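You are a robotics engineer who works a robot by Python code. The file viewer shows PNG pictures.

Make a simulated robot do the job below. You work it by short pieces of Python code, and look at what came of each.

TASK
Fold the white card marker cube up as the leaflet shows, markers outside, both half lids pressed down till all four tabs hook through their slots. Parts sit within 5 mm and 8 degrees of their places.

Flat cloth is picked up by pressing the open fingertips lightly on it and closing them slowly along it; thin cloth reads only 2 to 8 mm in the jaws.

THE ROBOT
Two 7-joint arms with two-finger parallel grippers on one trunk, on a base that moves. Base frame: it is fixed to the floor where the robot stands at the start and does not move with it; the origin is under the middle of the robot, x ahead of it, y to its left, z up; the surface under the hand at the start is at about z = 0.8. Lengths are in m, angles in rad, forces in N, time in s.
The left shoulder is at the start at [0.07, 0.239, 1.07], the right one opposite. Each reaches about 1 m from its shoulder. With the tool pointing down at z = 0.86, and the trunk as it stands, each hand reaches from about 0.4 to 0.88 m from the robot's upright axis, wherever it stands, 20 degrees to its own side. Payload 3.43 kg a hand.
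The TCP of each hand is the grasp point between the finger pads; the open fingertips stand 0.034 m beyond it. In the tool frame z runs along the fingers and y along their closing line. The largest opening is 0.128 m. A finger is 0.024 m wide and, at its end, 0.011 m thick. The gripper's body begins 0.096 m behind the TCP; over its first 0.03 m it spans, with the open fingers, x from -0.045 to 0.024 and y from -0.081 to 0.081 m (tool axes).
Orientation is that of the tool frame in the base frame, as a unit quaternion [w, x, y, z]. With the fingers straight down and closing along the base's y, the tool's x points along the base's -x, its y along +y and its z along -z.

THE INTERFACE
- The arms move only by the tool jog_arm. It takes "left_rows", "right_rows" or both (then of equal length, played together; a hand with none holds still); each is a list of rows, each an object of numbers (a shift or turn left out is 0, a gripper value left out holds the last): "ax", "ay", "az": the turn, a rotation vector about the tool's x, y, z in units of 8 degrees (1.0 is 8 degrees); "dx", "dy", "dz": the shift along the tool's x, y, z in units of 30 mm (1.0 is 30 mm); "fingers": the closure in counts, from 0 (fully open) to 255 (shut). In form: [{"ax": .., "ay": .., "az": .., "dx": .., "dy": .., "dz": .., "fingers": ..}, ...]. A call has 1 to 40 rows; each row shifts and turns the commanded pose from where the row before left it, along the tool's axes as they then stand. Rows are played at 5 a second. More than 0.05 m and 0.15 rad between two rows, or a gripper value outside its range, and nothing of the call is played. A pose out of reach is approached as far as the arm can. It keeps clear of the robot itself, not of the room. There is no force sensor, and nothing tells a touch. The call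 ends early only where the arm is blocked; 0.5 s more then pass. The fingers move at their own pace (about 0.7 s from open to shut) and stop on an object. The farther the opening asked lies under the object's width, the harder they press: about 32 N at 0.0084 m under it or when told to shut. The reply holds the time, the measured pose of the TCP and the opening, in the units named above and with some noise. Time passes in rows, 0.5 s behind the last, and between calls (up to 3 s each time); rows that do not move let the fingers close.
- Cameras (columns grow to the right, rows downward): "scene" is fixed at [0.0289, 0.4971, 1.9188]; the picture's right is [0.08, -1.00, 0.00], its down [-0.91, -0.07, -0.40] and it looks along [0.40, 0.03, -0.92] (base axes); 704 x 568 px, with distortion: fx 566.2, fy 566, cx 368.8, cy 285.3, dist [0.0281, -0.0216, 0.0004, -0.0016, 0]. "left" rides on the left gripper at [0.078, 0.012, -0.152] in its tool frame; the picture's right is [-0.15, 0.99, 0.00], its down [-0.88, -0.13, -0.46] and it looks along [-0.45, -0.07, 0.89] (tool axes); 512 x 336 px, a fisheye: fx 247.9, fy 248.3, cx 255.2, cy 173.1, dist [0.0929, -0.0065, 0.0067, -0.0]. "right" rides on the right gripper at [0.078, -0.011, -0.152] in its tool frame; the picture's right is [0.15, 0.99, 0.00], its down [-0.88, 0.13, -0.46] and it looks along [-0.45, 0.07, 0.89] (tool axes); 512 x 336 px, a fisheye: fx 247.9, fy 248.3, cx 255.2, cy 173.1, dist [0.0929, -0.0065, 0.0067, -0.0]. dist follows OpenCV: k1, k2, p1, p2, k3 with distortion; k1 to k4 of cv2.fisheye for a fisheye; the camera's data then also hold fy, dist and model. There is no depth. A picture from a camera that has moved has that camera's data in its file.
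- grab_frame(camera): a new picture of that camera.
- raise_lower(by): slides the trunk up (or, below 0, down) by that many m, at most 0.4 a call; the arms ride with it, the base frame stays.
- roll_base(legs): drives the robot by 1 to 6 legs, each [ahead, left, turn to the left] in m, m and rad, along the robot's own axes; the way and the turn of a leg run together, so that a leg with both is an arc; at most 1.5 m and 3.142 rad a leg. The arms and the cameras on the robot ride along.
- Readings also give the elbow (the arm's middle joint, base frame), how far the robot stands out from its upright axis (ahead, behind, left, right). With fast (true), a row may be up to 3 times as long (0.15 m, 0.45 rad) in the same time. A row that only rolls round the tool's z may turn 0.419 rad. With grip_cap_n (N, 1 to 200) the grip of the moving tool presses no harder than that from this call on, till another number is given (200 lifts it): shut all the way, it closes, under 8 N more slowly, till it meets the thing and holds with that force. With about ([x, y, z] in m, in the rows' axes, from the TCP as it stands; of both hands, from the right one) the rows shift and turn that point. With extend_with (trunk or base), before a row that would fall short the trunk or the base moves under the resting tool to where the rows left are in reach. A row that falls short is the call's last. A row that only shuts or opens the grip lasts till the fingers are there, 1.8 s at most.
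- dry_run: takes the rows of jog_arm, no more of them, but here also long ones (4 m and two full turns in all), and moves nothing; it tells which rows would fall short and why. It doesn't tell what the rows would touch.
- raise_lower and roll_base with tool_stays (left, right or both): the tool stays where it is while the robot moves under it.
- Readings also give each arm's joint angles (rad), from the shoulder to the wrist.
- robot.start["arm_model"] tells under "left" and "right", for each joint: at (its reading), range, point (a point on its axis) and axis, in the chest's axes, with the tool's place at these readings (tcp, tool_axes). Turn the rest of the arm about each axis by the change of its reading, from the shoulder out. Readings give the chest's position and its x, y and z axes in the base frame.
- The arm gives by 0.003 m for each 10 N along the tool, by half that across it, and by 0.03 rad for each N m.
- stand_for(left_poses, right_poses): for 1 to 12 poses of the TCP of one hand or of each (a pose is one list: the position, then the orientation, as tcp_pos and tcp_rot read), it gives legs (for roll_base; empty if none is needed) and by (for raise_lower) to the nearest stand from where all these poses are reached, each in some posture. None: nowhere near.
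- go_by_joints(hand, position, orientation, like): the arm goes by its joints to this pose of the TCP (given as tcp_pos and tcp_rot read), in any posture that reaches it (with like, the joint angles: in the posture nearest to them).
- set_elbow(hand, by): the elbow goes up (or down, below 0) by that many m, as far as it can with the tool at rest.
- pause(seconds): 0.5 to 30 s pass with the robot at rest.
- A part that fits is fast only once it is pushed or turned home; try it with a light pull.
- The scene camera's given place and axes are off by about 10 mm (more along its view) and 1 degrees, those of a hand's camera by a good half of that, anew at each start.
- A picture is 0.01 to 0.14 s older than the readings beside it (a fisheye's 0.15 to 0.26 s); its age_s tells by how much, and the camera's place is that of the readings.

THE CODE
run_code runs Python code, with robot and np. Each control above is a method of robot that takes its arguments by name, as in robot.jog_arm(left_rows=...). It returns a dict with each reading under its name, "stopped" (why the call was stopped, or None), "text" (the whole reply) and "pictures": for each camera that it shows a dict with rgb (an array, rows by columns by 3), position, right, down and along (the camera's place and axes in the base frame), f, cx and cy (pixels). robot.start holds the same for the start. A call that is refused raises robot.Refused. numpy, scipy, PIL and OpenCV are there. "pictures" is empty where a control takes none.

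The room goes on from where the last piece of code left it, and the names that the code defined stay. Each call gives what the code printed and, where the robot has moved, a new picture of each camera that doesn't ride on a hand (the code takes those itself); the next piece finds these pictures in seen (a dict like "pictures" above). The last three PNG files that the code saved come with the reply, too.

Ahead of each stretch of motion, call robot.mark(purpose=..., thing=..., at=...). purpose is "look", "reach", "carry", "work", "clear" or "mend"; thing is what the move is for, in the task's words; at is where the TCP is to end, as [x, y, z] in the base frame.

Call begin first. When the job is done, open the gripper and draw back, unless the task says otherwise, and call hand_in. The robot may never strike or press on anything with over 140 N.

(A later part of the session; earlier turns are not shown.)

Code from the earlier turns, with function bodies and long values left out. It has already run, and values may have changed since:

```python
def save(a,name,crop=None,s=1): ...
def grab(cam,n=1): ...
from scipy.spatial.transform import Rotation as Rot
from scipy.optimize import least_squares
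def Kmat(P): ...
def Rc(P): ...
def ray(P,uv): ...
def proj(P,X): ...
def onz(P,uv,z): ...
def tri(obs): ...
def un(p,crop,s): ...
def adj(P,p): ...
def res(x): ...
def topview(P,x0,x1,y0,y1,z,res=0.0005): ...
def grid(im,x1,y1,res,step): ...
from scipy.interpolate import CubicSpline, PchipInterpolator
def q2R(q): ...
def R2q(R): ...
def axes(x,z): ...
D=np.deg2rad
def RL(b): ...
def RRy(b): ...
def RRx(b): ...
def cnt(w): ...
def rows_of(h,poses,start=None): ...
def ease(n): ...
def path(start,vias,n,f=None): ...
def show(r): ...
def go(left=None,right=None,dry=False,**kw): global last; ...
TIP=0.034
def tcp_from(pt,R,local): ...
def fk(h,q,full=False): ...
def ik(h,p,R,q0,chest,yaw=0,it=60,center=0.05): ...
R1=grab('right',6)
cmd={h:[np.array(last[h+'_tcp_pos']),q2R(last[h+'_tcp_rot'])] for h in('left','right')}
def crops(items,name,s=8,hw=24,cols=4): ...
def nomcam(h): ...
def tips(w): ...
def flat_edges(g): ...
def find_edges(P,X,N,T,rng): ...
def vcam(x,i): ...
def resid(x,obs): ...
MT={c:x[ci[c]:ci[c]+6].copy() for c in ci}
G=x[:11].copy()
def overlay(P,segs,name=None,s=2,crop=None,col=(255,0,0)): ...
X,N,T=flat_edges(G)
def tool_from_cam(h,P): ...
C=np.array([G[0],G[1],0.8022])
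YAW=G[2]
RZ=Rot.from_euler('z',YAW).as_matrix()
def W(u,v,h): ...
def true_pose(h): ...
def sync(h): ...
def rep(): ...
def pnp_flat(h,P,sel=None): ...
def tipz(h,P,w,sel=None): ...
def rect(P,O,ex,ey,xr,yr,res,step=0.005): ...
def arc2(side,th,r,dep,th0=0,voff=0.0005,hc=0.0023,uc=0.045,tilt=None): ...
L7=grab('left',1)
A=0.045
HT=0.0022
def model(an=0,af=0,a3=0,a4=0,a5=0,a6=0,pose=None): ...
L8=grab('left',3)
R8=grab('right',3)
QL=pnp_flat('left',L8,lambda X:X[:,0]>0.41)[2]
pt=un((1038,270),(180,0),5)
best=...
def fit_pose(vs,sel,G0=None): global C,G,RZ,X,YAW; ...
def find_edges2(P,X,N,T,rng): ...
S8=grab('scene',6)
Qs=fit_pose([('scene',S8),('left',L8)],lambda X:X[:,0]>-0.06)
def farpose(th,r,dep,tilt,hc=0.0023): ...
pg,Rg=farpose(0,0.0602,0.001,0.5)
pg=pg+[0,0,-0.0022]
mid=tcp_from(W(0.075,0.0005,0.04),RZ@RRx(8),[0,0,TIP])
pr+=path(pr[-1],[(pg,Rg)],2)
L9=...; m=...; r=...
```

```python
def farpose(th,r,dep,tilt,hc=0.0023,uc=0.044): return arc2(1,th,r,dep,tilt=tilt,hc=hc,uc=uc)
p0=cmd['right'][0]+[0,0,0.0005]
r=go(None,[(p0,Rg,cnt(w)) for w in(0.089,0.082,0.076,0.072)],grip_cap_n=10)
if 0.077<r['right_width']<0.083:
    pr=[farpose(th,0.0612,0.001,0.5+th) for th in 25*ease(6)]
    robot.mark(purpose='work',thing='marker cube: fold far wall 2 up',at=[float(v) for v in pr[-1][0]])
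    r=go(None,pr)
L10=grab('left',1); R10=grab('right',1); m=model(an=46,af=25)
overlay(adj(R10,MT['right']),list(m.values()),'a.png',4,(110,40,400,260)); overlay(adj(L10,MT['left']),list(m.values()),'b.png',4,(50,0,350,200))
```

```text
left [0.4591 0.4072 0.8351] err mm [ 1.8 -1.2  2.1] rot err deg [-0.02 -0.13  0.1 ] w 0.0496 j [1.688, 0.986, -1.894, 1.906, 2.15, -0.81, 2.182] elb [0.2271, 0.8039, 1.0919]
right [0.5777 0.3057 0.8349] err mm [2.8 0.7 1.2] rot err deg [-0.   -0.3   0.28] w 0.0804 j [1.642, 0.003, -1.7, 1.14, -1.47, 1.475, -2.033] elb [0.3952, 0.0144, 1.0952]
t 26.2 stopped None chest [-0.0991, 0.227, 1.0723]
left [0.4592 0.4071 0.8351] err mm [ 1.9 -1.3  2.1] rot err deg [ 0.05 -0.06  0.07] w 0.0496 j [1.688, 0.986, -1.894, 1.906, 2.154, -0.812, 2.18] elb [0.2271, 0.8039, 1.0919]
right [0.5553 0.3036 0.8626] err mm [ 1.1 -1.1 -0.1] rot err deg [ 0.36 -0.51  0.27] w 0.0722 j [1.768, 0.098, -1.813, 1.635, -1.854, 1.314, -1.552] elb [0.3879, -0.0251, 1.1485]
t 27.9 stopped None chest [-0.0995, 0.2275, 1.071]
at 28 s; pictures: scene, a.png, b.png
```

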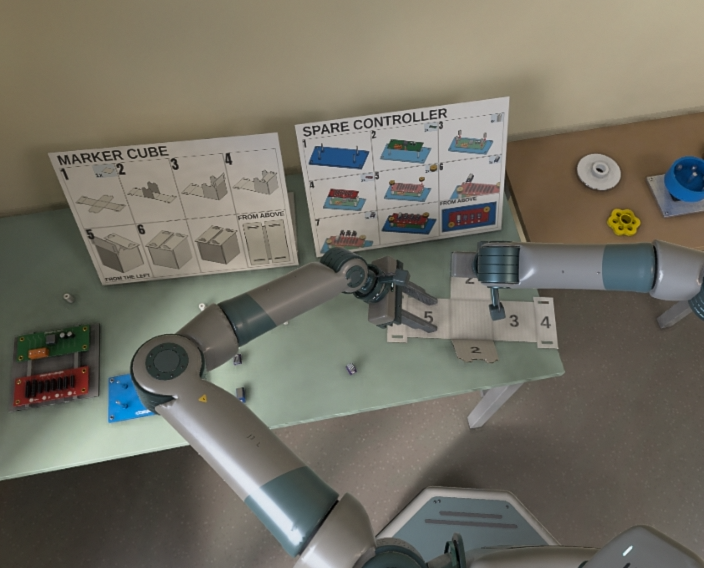

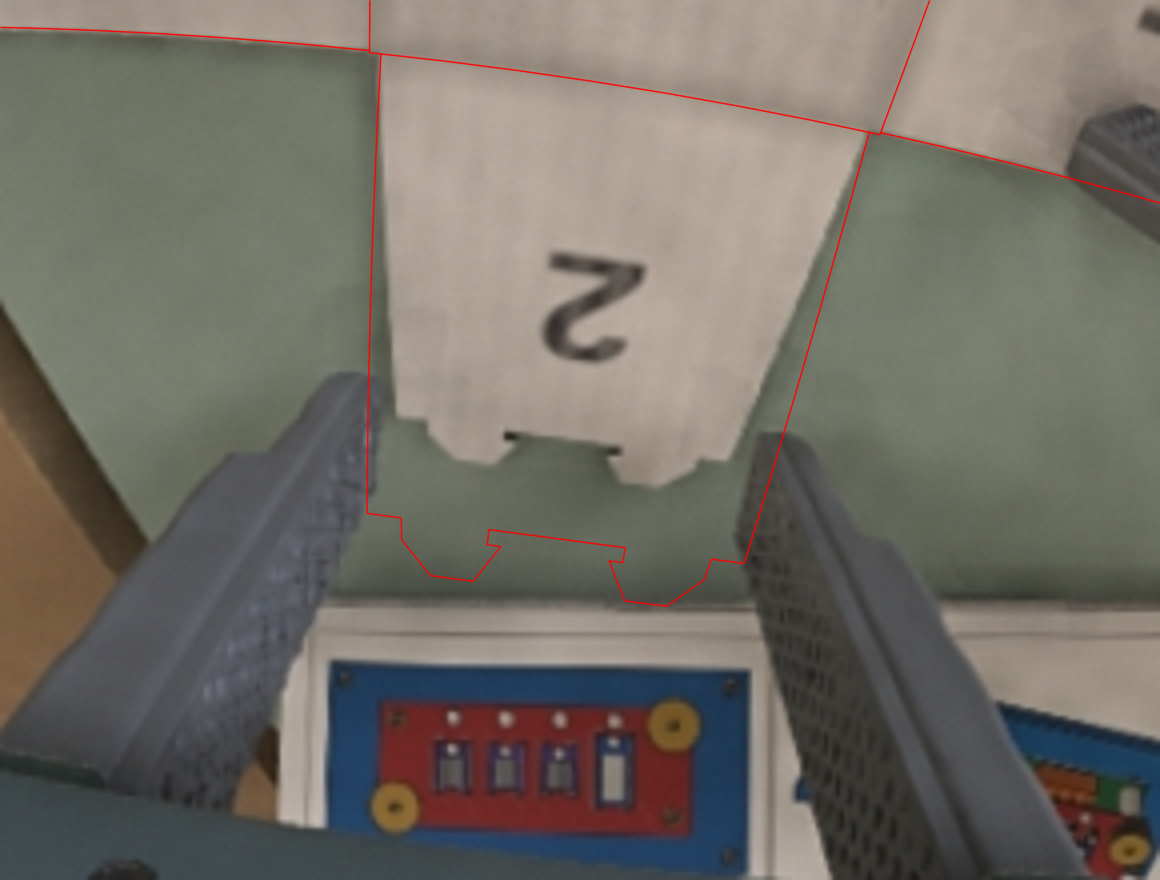

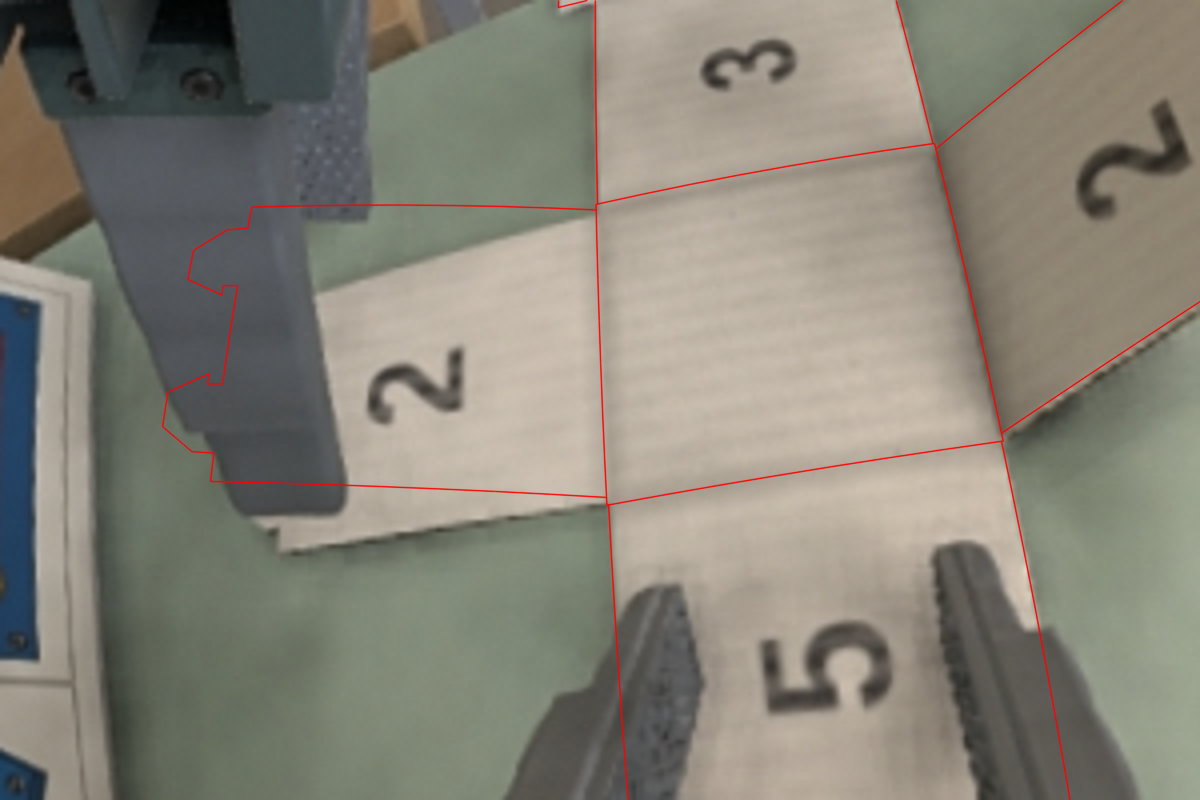

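```python
S1=adj(S8,MT['scene']); Q1=adj(R1,MT['right'])
for nm,a,b in(('top-left',(295,124),(1022/2,622/2)),('bottom-right',(502,230),(476/2,335/2)),('bottom-left',(316,256),(901/2,311/2))):
    print(nm,tri([(S1,a),(Q1,b)]))
S10=grab('scene',6)
Qs=fit_pose([('scene',S10),('left',L10)],lambda X:X[:,0]>-0.06)
save(L9['rgb'],'a.png',(70,20,170,170),8)
save(L7['rgb'],'b.png',(230,20,350,100),8)
```

```text
top-left (array([0.7345, 0.6714, 1.0642]), [0.4223005627323305, 0.28173624694576394])
bottom-right (array([0.6723, 0.2311, 0.813 ]), [0.664964197602216, 0.4883502448137719])
bottom-left (array([0.5868, 0.6406, 0.808 ]), [0.18366317010240032, 0.11422186319487936])
[55, 52] [0.4589 0.3028 0.0123] 
 [[-0.      0.      0.     -0.     -0.     -0.    ]
 [-0.0005 -0.0006 -0.0003  0.0006  0.0008  0.0014]]
at 28 s; pictures: a.png, b.png
```

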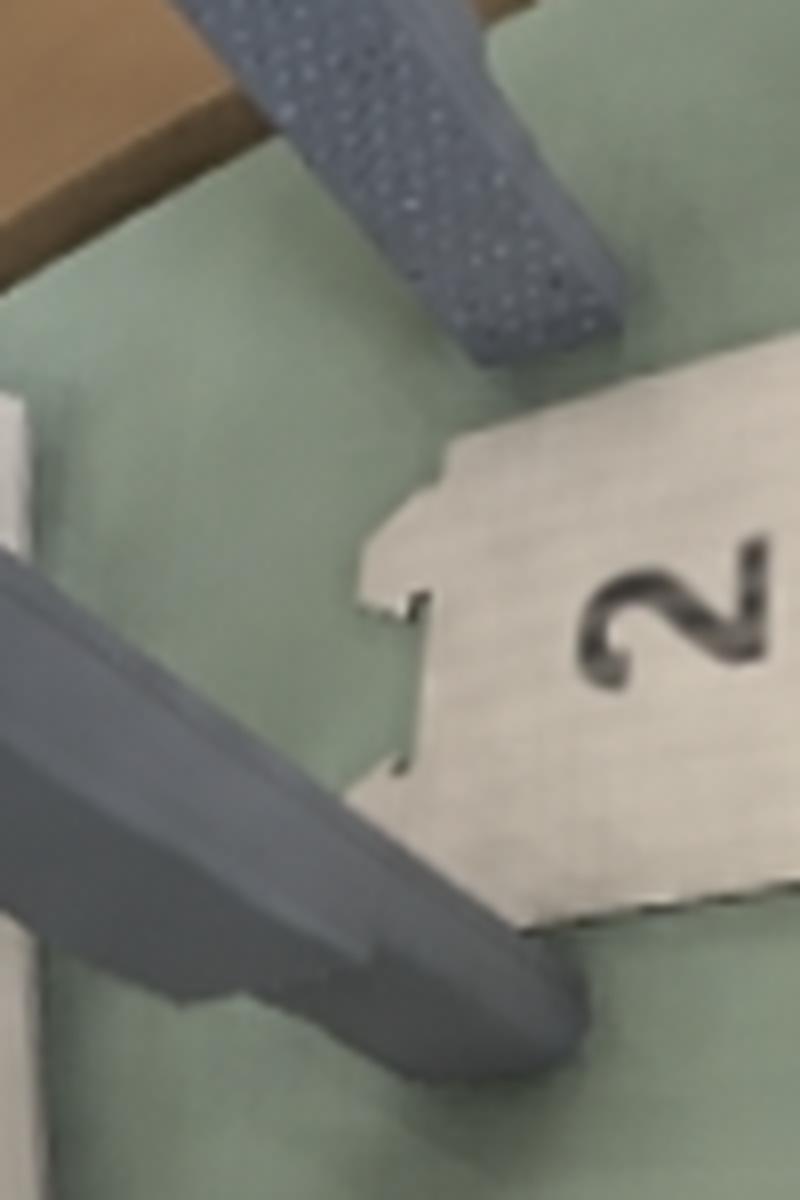

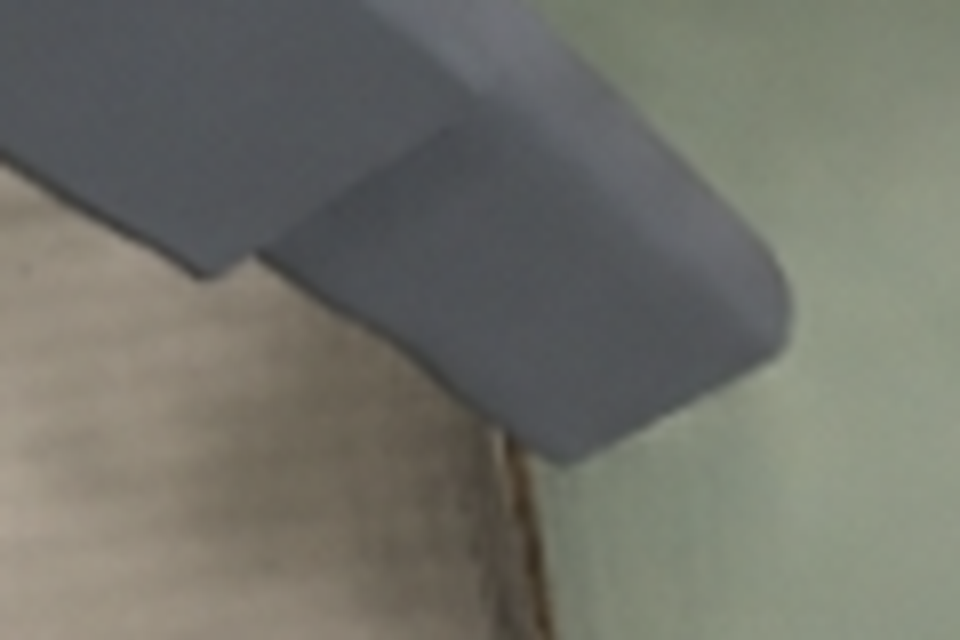

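```python
Rv=RZ@RRx(0)
def endpose(u,h): return tcp_from(W(u,0.0007,h),Rv,[0.012,0,TIP]),Rv
pe=endpose(0.1485,0.0002)
mid=(endpose(0.146,0.02)[0],RZ@RRx(-4))
pr=path(cmd['right'],[mid,(pe[0]+[0,0,.004],Rv)],7,cnt(0.035)); pr+=path(pr[-1],[pe],2)
robot.mark(purpose='mend',thing='marker cube: far wall 2 slipped, reach its tab ends',at=[float(v) for v in pe[0]])
r=go(None,pr,grip_cap_n=200); rep()
R11=grab('right',4); L11=grab('left',4); m=model(an=46)
overlay(adj(R11,MT['right']),list(m.values()),'a.png',7,(170,60,340,190)); overlay(adj(L11,MT['left']),list(m.values()),'b.png',7,(60,40,220,170))
```

```text
left [0.4592 0.4071 0.8351] err mm [ 1.9 -1.3  2.1] rot err deg [ 0.05 -0.06  0.07] w 0.0496 j [1.688, 0.986, -1.894, 1.906, 2.152, -0.812, 2.182] elb [0.2271, 0.8039, 1.0919]
right [0.6207 0.3051 0.8335] err mm [ 1.3 -0.4 -0.7] rot err deg [ 0.23 -0.46  0.1 ] w 0.0353 j [1.63, -0.077, -1.705, 0.878, -1.443, 1.491, -2.21] elb [0.389, 0.0475, 1.0929]
t 30.0 stopped None chest [-0.0992, 0.2277, 1.071]
left cam-derived [0.4584 0.4081 0.8356] err mm [ 1.16 -0.24  2.62] rot [-0.11 -0.1  -0.02] tips z [0.8185 0.8024 0.8184 0.8023]
right cam-derived [0.6188 0.3041 0.8356] err mm [-0.52 -1.33  1.43] rot [ 0.24 -0.26  0.03] tips z [0.8015 0.8016 0.8016 0.8018]
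at 30 s; pictures: scene, a.png, b.png
```

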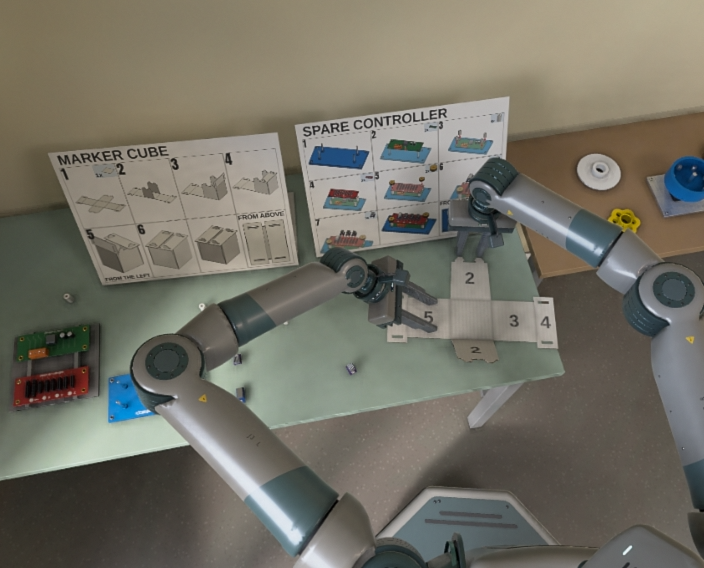

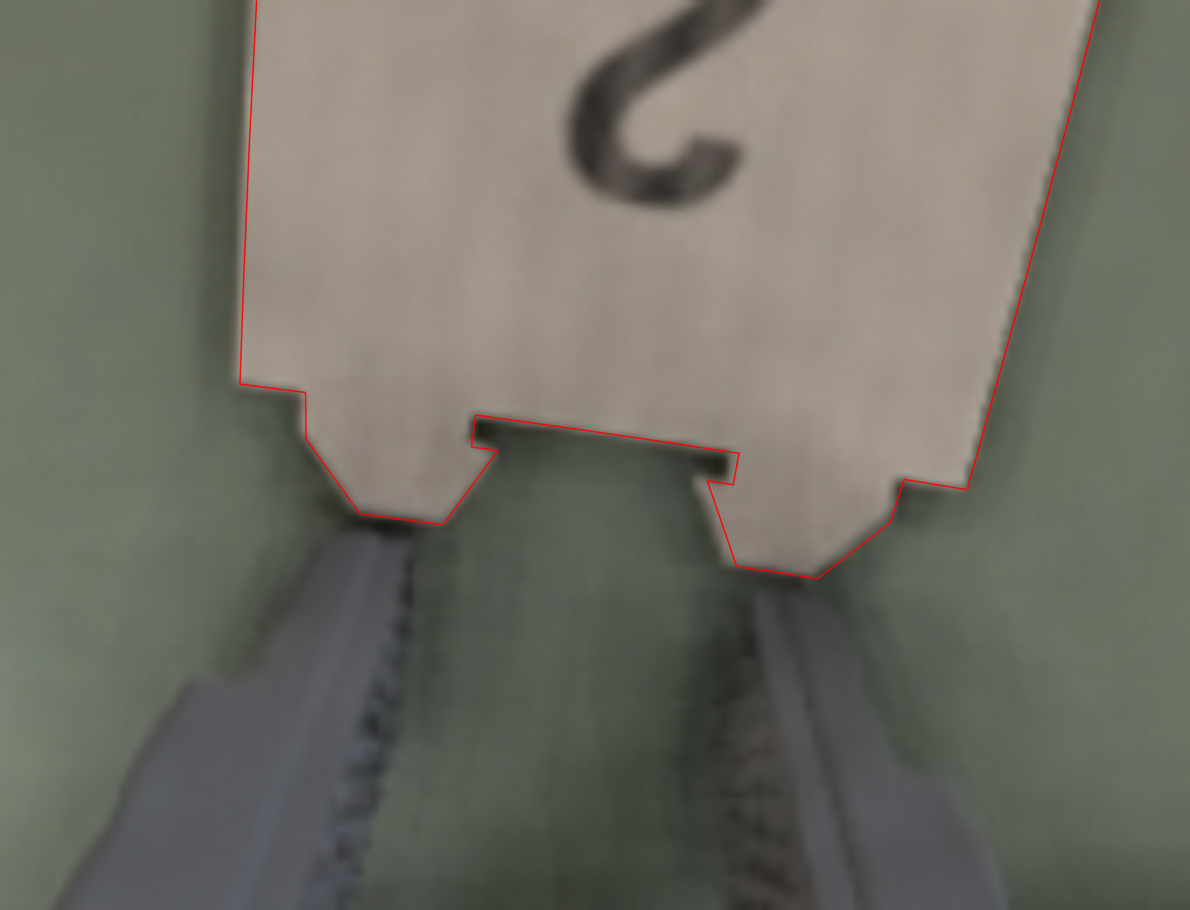

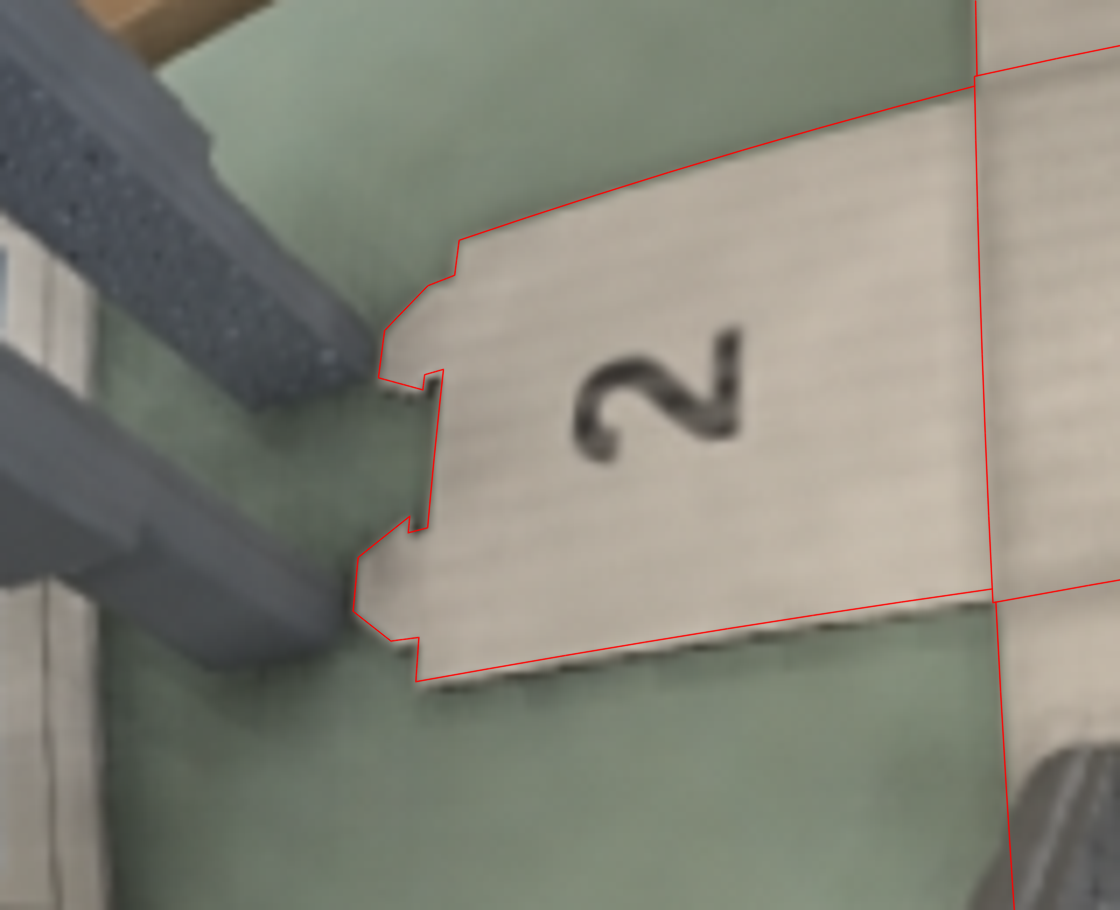

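```python
def endarc(th):
    r=0.0993-0.00008*th; return endpose(0.045+r*np.cos(D(th)),0.0005+r*np.sin(D(th)))
pr=[endpose(0.1462,-0.0006),endpose(0.1443,-0.0006),endpose(0.1443,-0.0004)]+[endarc(th) for th in 48*ease(9)]
robot.mark(purpose='work',thing='marker cube: lift far wall 2 by its tab ends',at=[float(v) for v in pr[-1][0]])
r=go(None,pr)
L12=grab('left',1); R12=grab('right',1); m=model(an=46,af=48)
overlay(adj(R12,MT['right']),list(m.values()),'a.png',4,(110,40,400,260)); overlay(adj(L12,MT['left']),list(m.values()),'b.png',4,(50,0,350,200))
```

```text
left [0.459  0.407  0.8351] err mm [ 1.7 -1.4  2.1] rot err deg [ 0.05 -0.06  0.07] w 0.0498 j [1.688, 0.986, -1.894, 1.906, 2.154, -0.812, 2.18] elb [0.2271, 0.8039, 1.0919]
right [0.5812 0.306  0.9032] err mm [ 1.5  1.  -2.2] rot err deg [ 0.23 -0.57 -0.02] w 0.0353 j [1.733, -0.007, -1.658, 1.093, -1.396, 1.555, -2.065] elb [0.3908, 0.0199, 1.1382]
t 32.7 stopped None chest [-0.0993, 0.2276, 1.071]
at 33 s; pictures: scene, a.png, b.png
```

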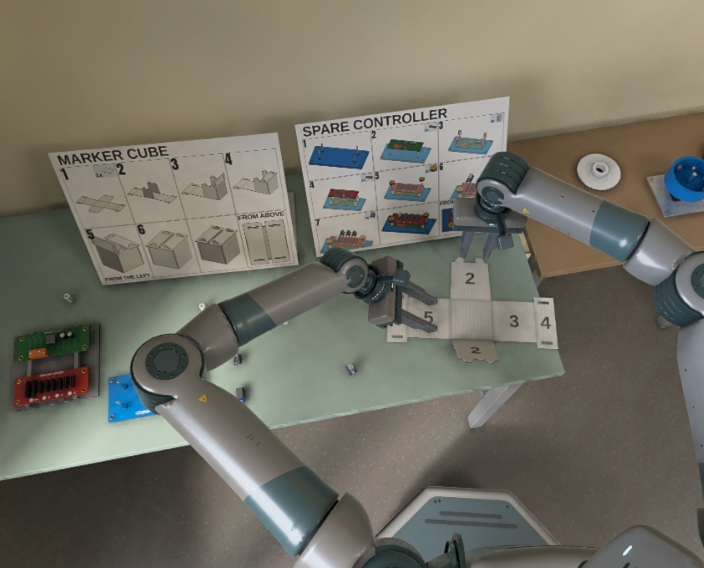

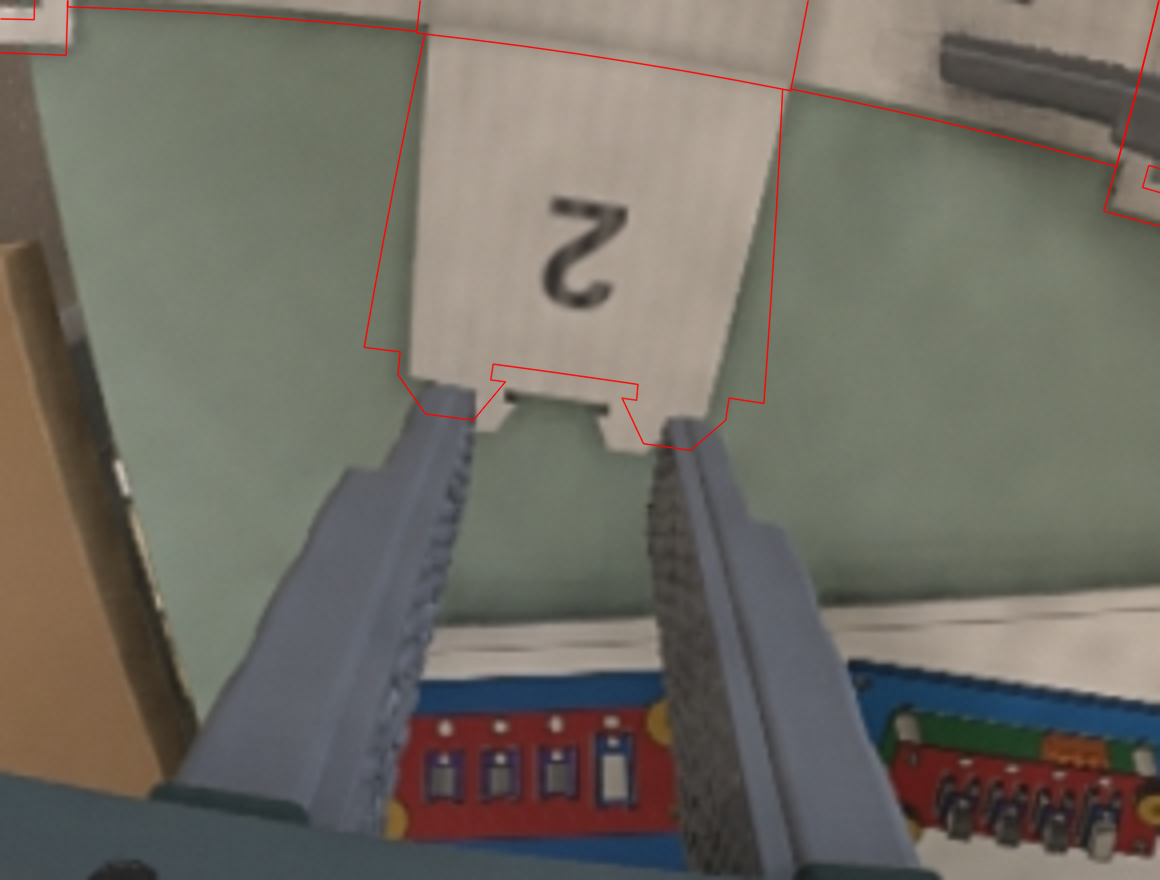

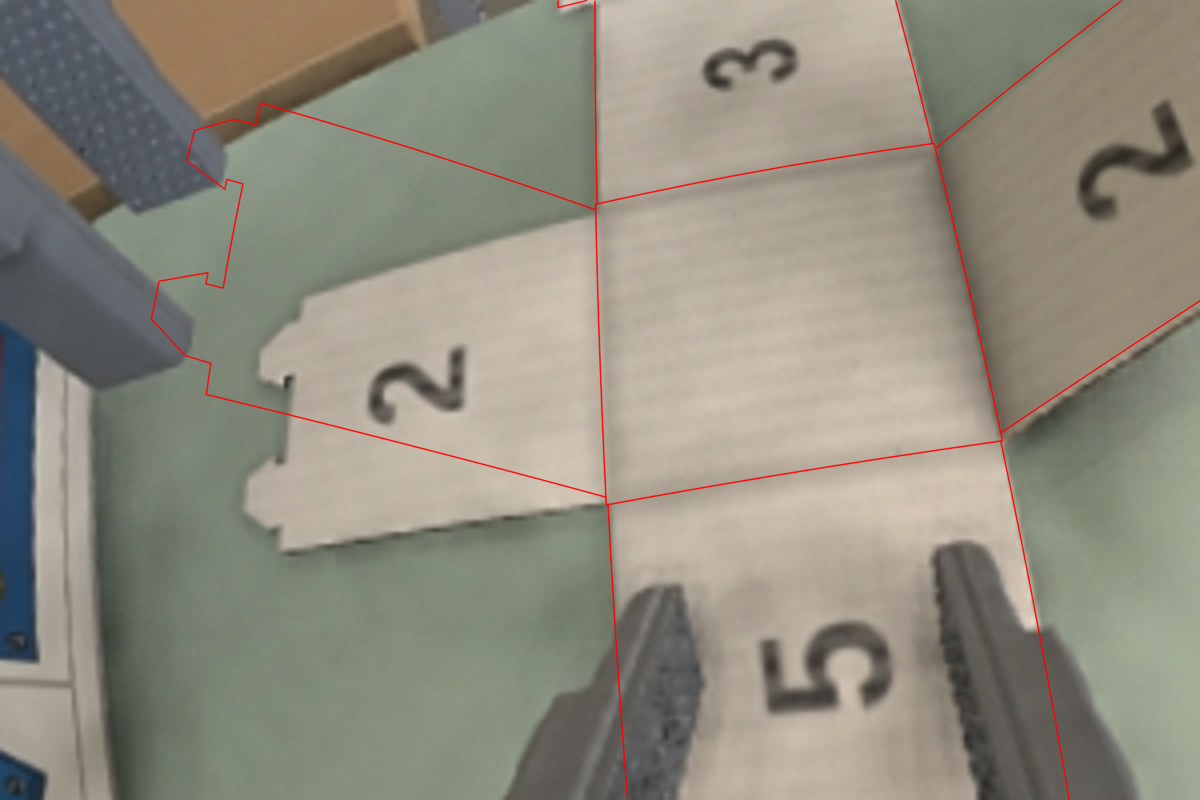

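```python
rr=0.0612
pg,Rg=farpose(0,rr,0.001,0.0); pg=pg+[0,0,-0.0024]
pr=path(cmd['right'],[(pg+[0,0,.005],Rg)],6,cnt(0.096)); pr+=path(pr[-1],[(pg,Rg)],2)
pr+=[(pg,Rg,cnt(w)) for w in(0.088,0.082,0.077,0.074)]
def rock(phi):
    th=np.rad2deg(np.arcsin(0.023*np.sin(D(phi))/rr)); p,R=farpose(th,rr,0.001,-phi)
    return p+[0,0,-0.0024+0.0012*phi/20],R
pk=[rock(ph) for ph in 20*ease(5)]
r=go(None,pr+pk,dry=True)
if 'short' not in r['text']:
    robot.mark(purpose='mend',thing='marker cube: pinch far wall 2 again',at=[float(v) for v in pg])
    r=go(None,pr,grip_cap_n=5)
    L13=grab('left',2); R13=grab('right',2)
    if 0.077<r['right_width']<0.084:
        robot.mark(purpose='work',thing='marker cube: lift far wall 2 off the table',at=[float(v) for v in pk[-1][0]])
        r=go(None,pk)
    L14=grab('left',2); R14=grab('right',2); m=model(an=46,af=0)
    overlay(adj(L13,MT['left']),list(m.values()),'a.png',6,(60,30,240,180)); overlay(adj(L14,MT['left']),list(m.values()),'b.png',6,(60,30,240,180))
    overlay(adj(R14,MT['right']),list(m.values()),'c.png',4,(110,40,400,260))
```

```text
every row is in reach
left [0.459  0.4071 0.8351] err mm [ 1.7 -1.3  2.1] rot err deg [ 0.05 -0.06  0.07] w 0.0498 j [1.688, 0.986, -1.894, 1.906, 2.154, -0.812, 2.18] elb [0.2271, 0.8039, 1.0919]
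right [0.5763 0.3051 0.8344] err mm [1.2 0.4 1.5] rot err deg [ 0.   -0.46 -0.02] w 0.0807 j [1.644, 0.0, -1.702, 1.127, -1.457, 1.478, -2.039] elb [0.392, 0.0161, 1.0974]
t 36.0 stopped None chest [-0.0996, 0.2276, 1.071]
left [0.4595 0.407  0.8351] err mm [ 2.2 -1.4  2.1] rot err deg [-0.2  -0.2   0.38] w 0.0497 j [1.688, 0.986, -1.894, 1.909, 2.149, -0.806, 2.185] elb [0.2271, 0.8039, 1.0919]
right [0.5891 0.3061 0.8351] err mm [ 3.9  1.3 -1.1] rot err deg [ 0.05 -0.42  0.22] w 0.0799 j [1.567, -0.335, -1.67, 0.223, -1.297, 1.834, -2.581] elb [0.3587, 0.1559, 1.0687]
t 37.9 stopped None chest [-0.0992, 0.2279, 1.071]
at 38 s; pictures: scene, a.png, b.png, c.png
```

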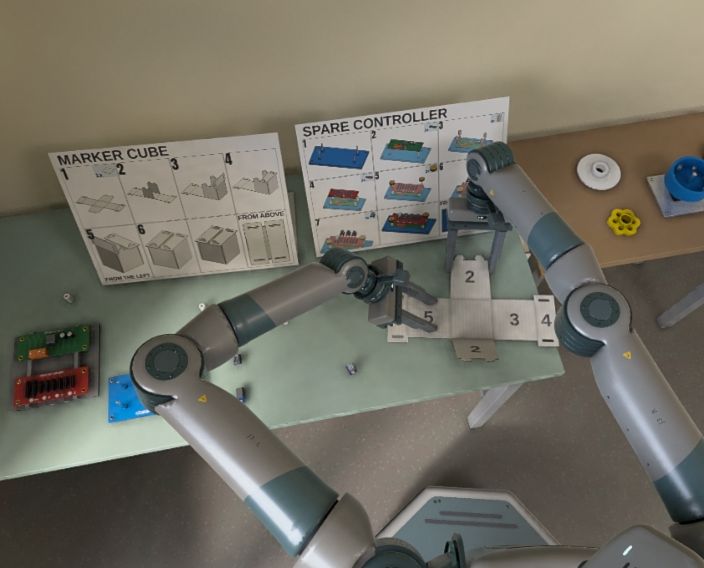

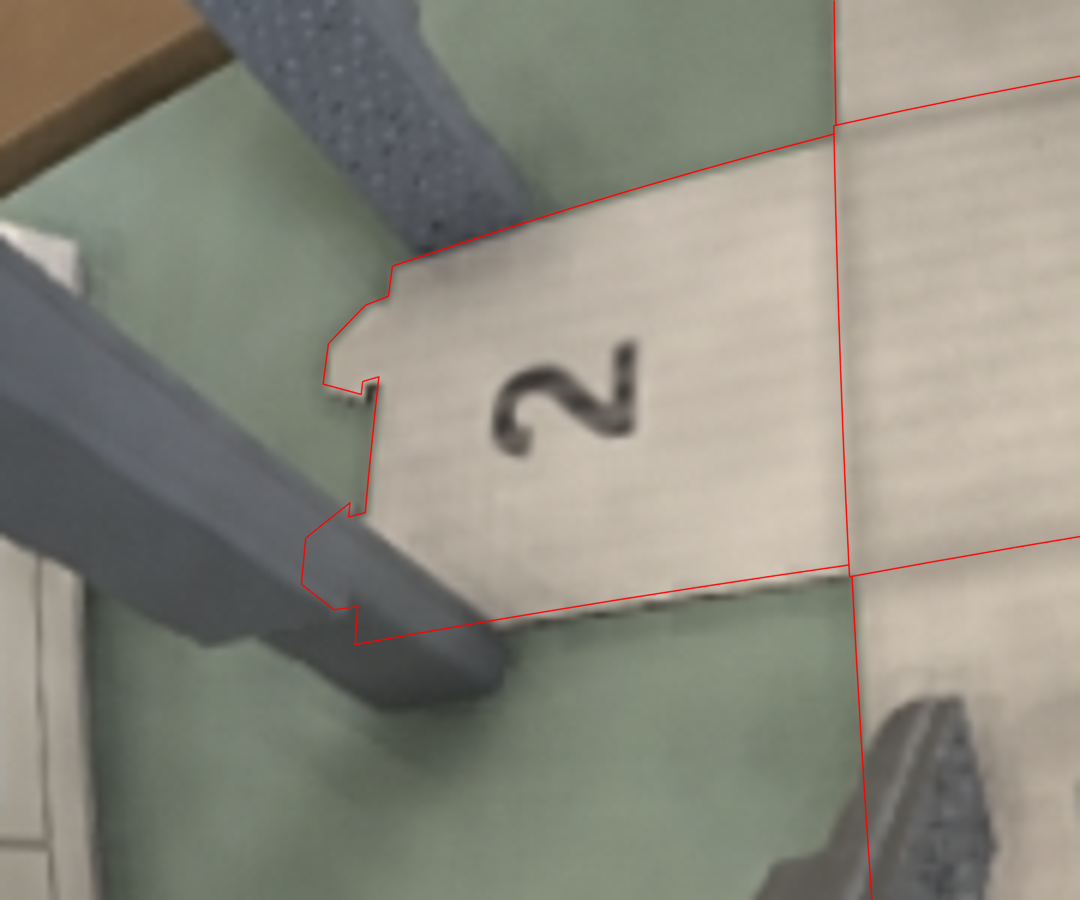

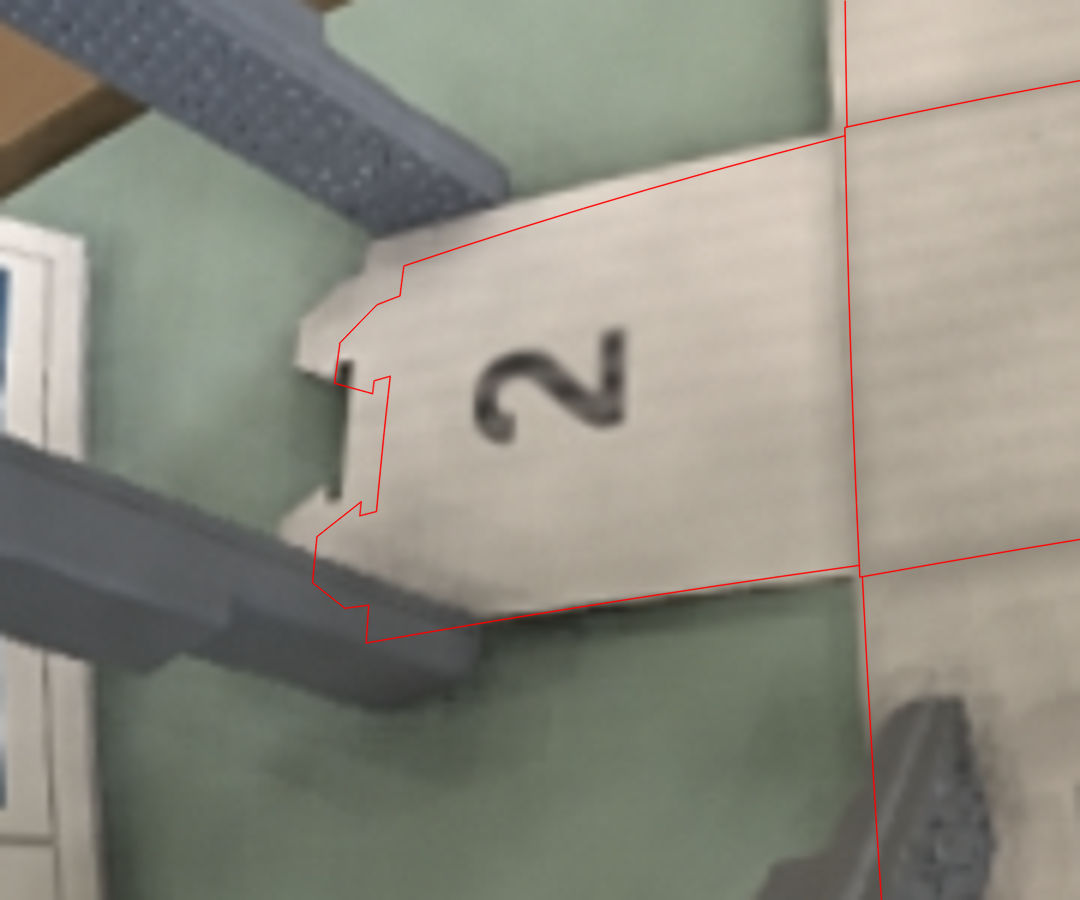

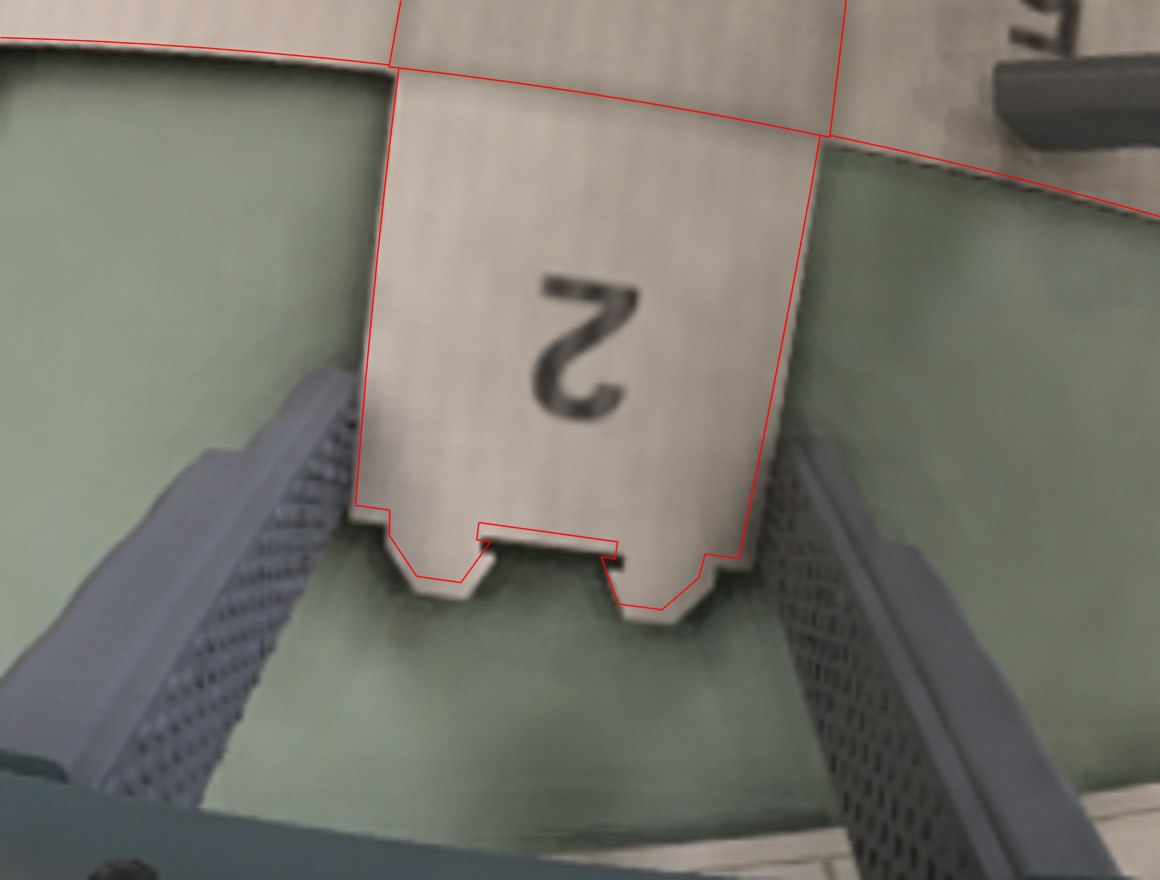

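```python
p0,R0_=cmd['right']; LP=np.array([0.0035,0,TIP-0.0003]); piv=p0+R0_@LP
pl_=RZ.T@(piv-W(0,0,0)); print(pl_)
ax=np.array([0.0445,0.0020]); rv=np.array([pl_[0],pl_[2]])-ax; r0=np.linalg.norm(rv); th0=np.rad2deg(np.arctan2(rv[1],rv[0])); print(r0,th0)
def far2(th):
    tilt=PchipInterpolator([th0,30,50,80,108],[-20,3,19,31,37])(th); R=RZ@RRx(-tilt)
    return tcp_from(W(ax[0]+r0*np.cos(D(th)),pl_[1],ax[1]+r0*np.sin(D(th))),R,LP),R
pr=[far2(th0+t) for t in (108-th0)*ease(17)]
r=go(None,pr,dry=True)
if 'short' not in r['text']:
    robot.mark(purpose='work',thing='marker cube: fold far wall 2 up',at=[float(v) for v in pr[-1][0]])
    r=go(None,pr)
    L15=grab('left',2); R15=grab('right',2); m=model(an=46,af=108)
    overlay(adj(L15,MT['left']),list(m.values()),'a.png',4,(120,0,420,200)); overlay(adj(R15,MT['right']),list(m.values()),'b.png',2.5)
```

```text
[0.1115 0.0005 0.0057]
0.06710510881652158 3.197964066661266
every row is in reach
left [0.4593 0.4074 0.8353] err mm [ 2.  -1.   2.3] rot err deg [-0.17 -0.13  0.1 ] w 0.0495 j [1.691, 0.988, -1.89, 1.908, 2.155, -0.817, 2.182] elb [0.2305, 0.8022, 1.088]
right [0.4653 0.3042 0.895 ] err mm [0.1 0.8 0.2] rot err deg [ 0.4  -0.45  0.27] w 0.075 j [1.887, 0.075, -1.84, 2.007, -2.011, 1.449, -1.148] elb [0.3777, -0.0151, 1.1942]
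t 41.7 stopped None chest [-0.1003, 0.2265, 1.0686]
at 42 s; pictures: scene, a.png, b.png
```

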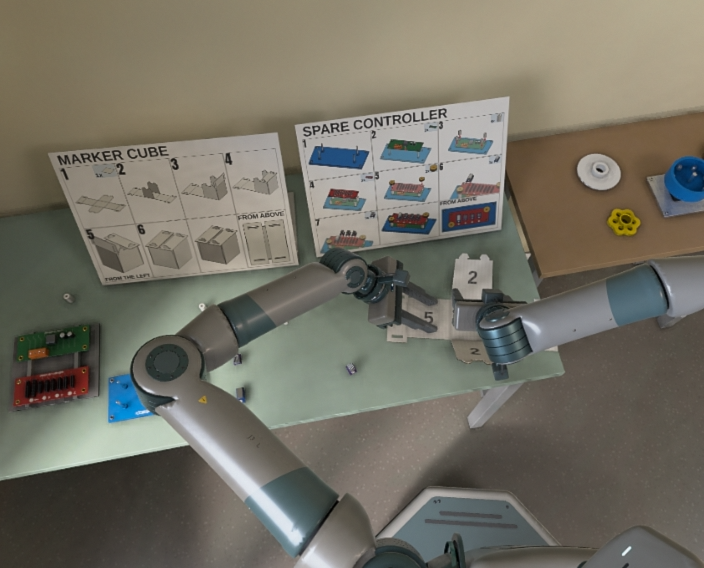

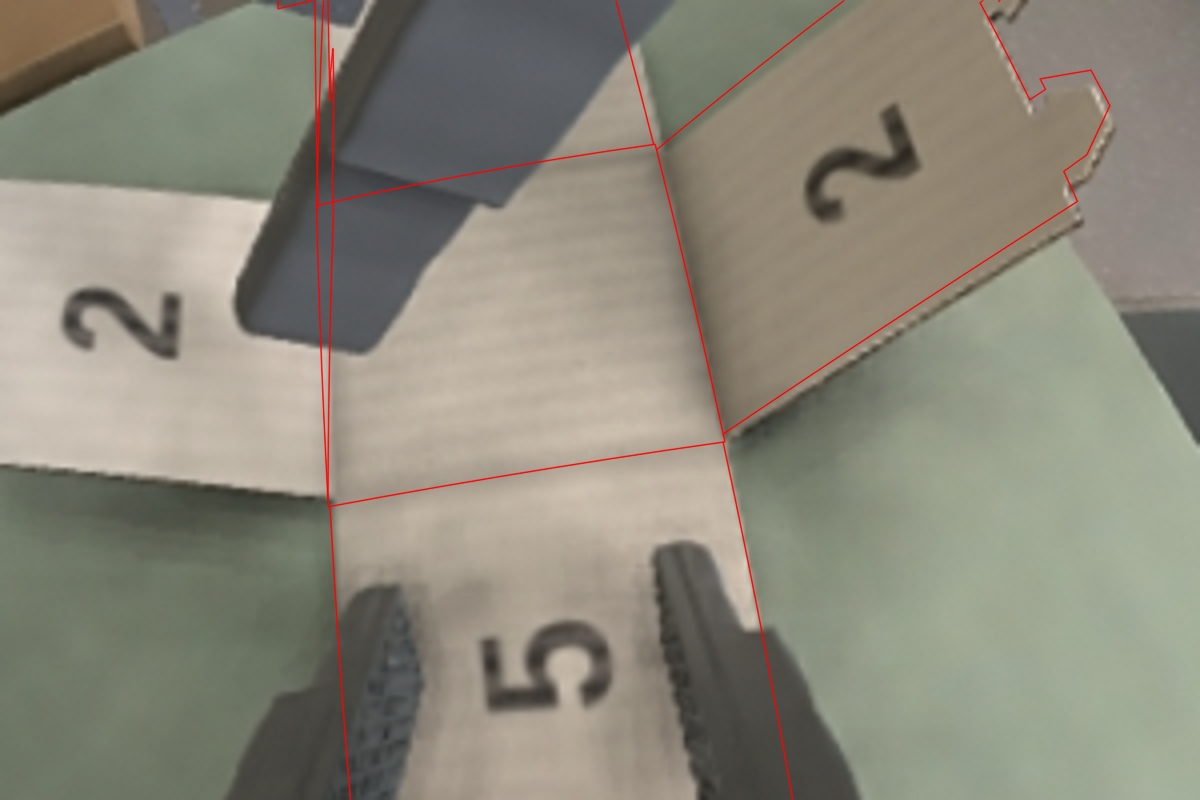

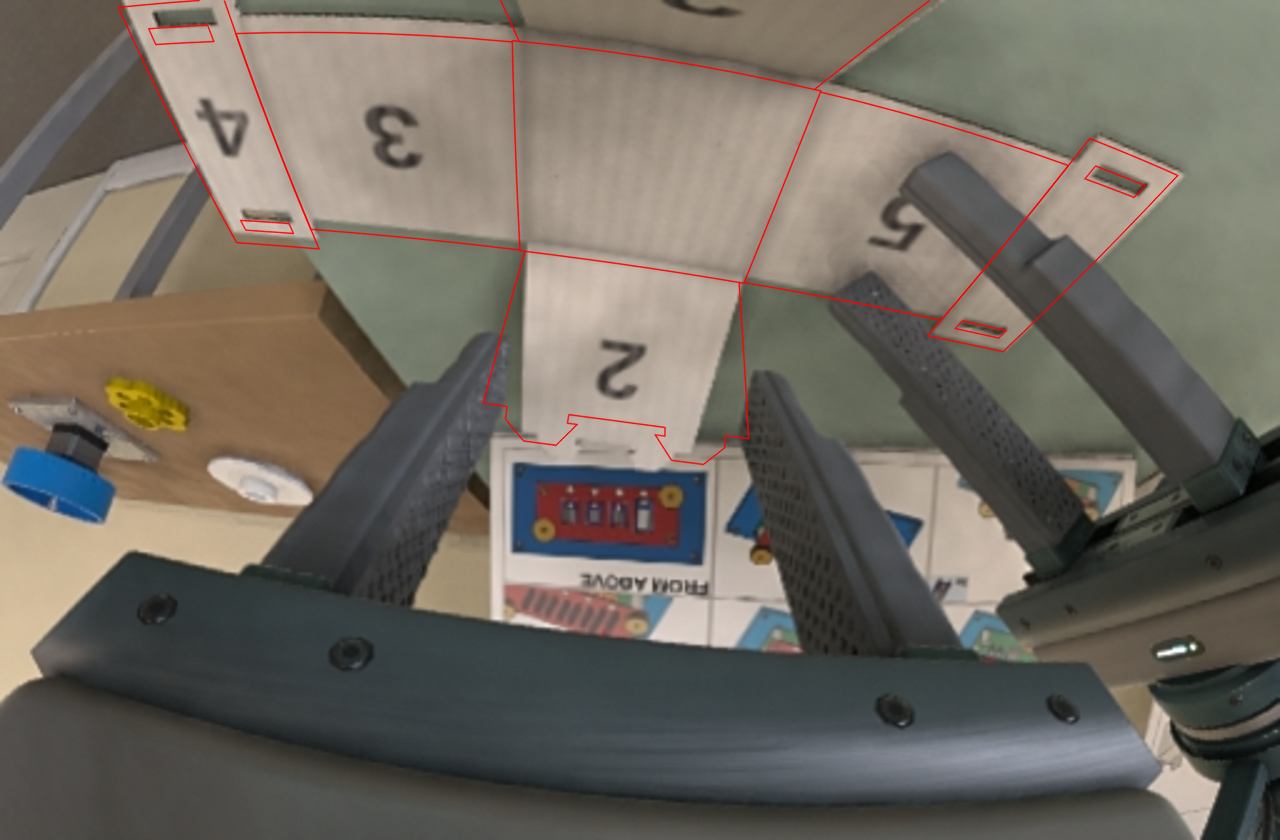

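```python
S15=grab('scene',6)
Qs=fit_pose([('scene',S15),('left',L15)],lambda X:(np.abs(X[:,0])<0.06),G0=np.r_[G[0]-.0015,G[1],G[2]-.015,G[3:]])
def wall_angle(Q,side,pts):
    # pts: list of (s,v,pixel)
    f=lambda th: sum(np.linalg.norm(proj(Q,W(side*(A+s*np.cos(D(th))),v,HT+s*np.sin(D(th))))[0]-p)**2 for s,v,p in pts)
    return min((f(th)**.5,th) for th in np.arange(0,130,.25))
print(wall_angle(Qs[1],-1,[(.087,.039,un((1081,220),(120,0),4))]))
m=model(an=45,af=30)
overlay(Qs[1],list(m.values()),'a.png',3,(50,0,420,200)); overlay(Qs[0],list(m.values()),'b.png',5,(370,230,570,400))
```

```text
[24, 17] [ 0.4563  0.3025 -0.007 ] 
 [[ 0.     -0.      0.      0.      0.     -0.    ]
 [ 0.0007 -0.0002 -0.0008  0.0002  0.0008  0.001 ]]
(np.float64(0.49034319645057667), np.float64(44.5))
at 42 s; pictures: a.png, b.png
```

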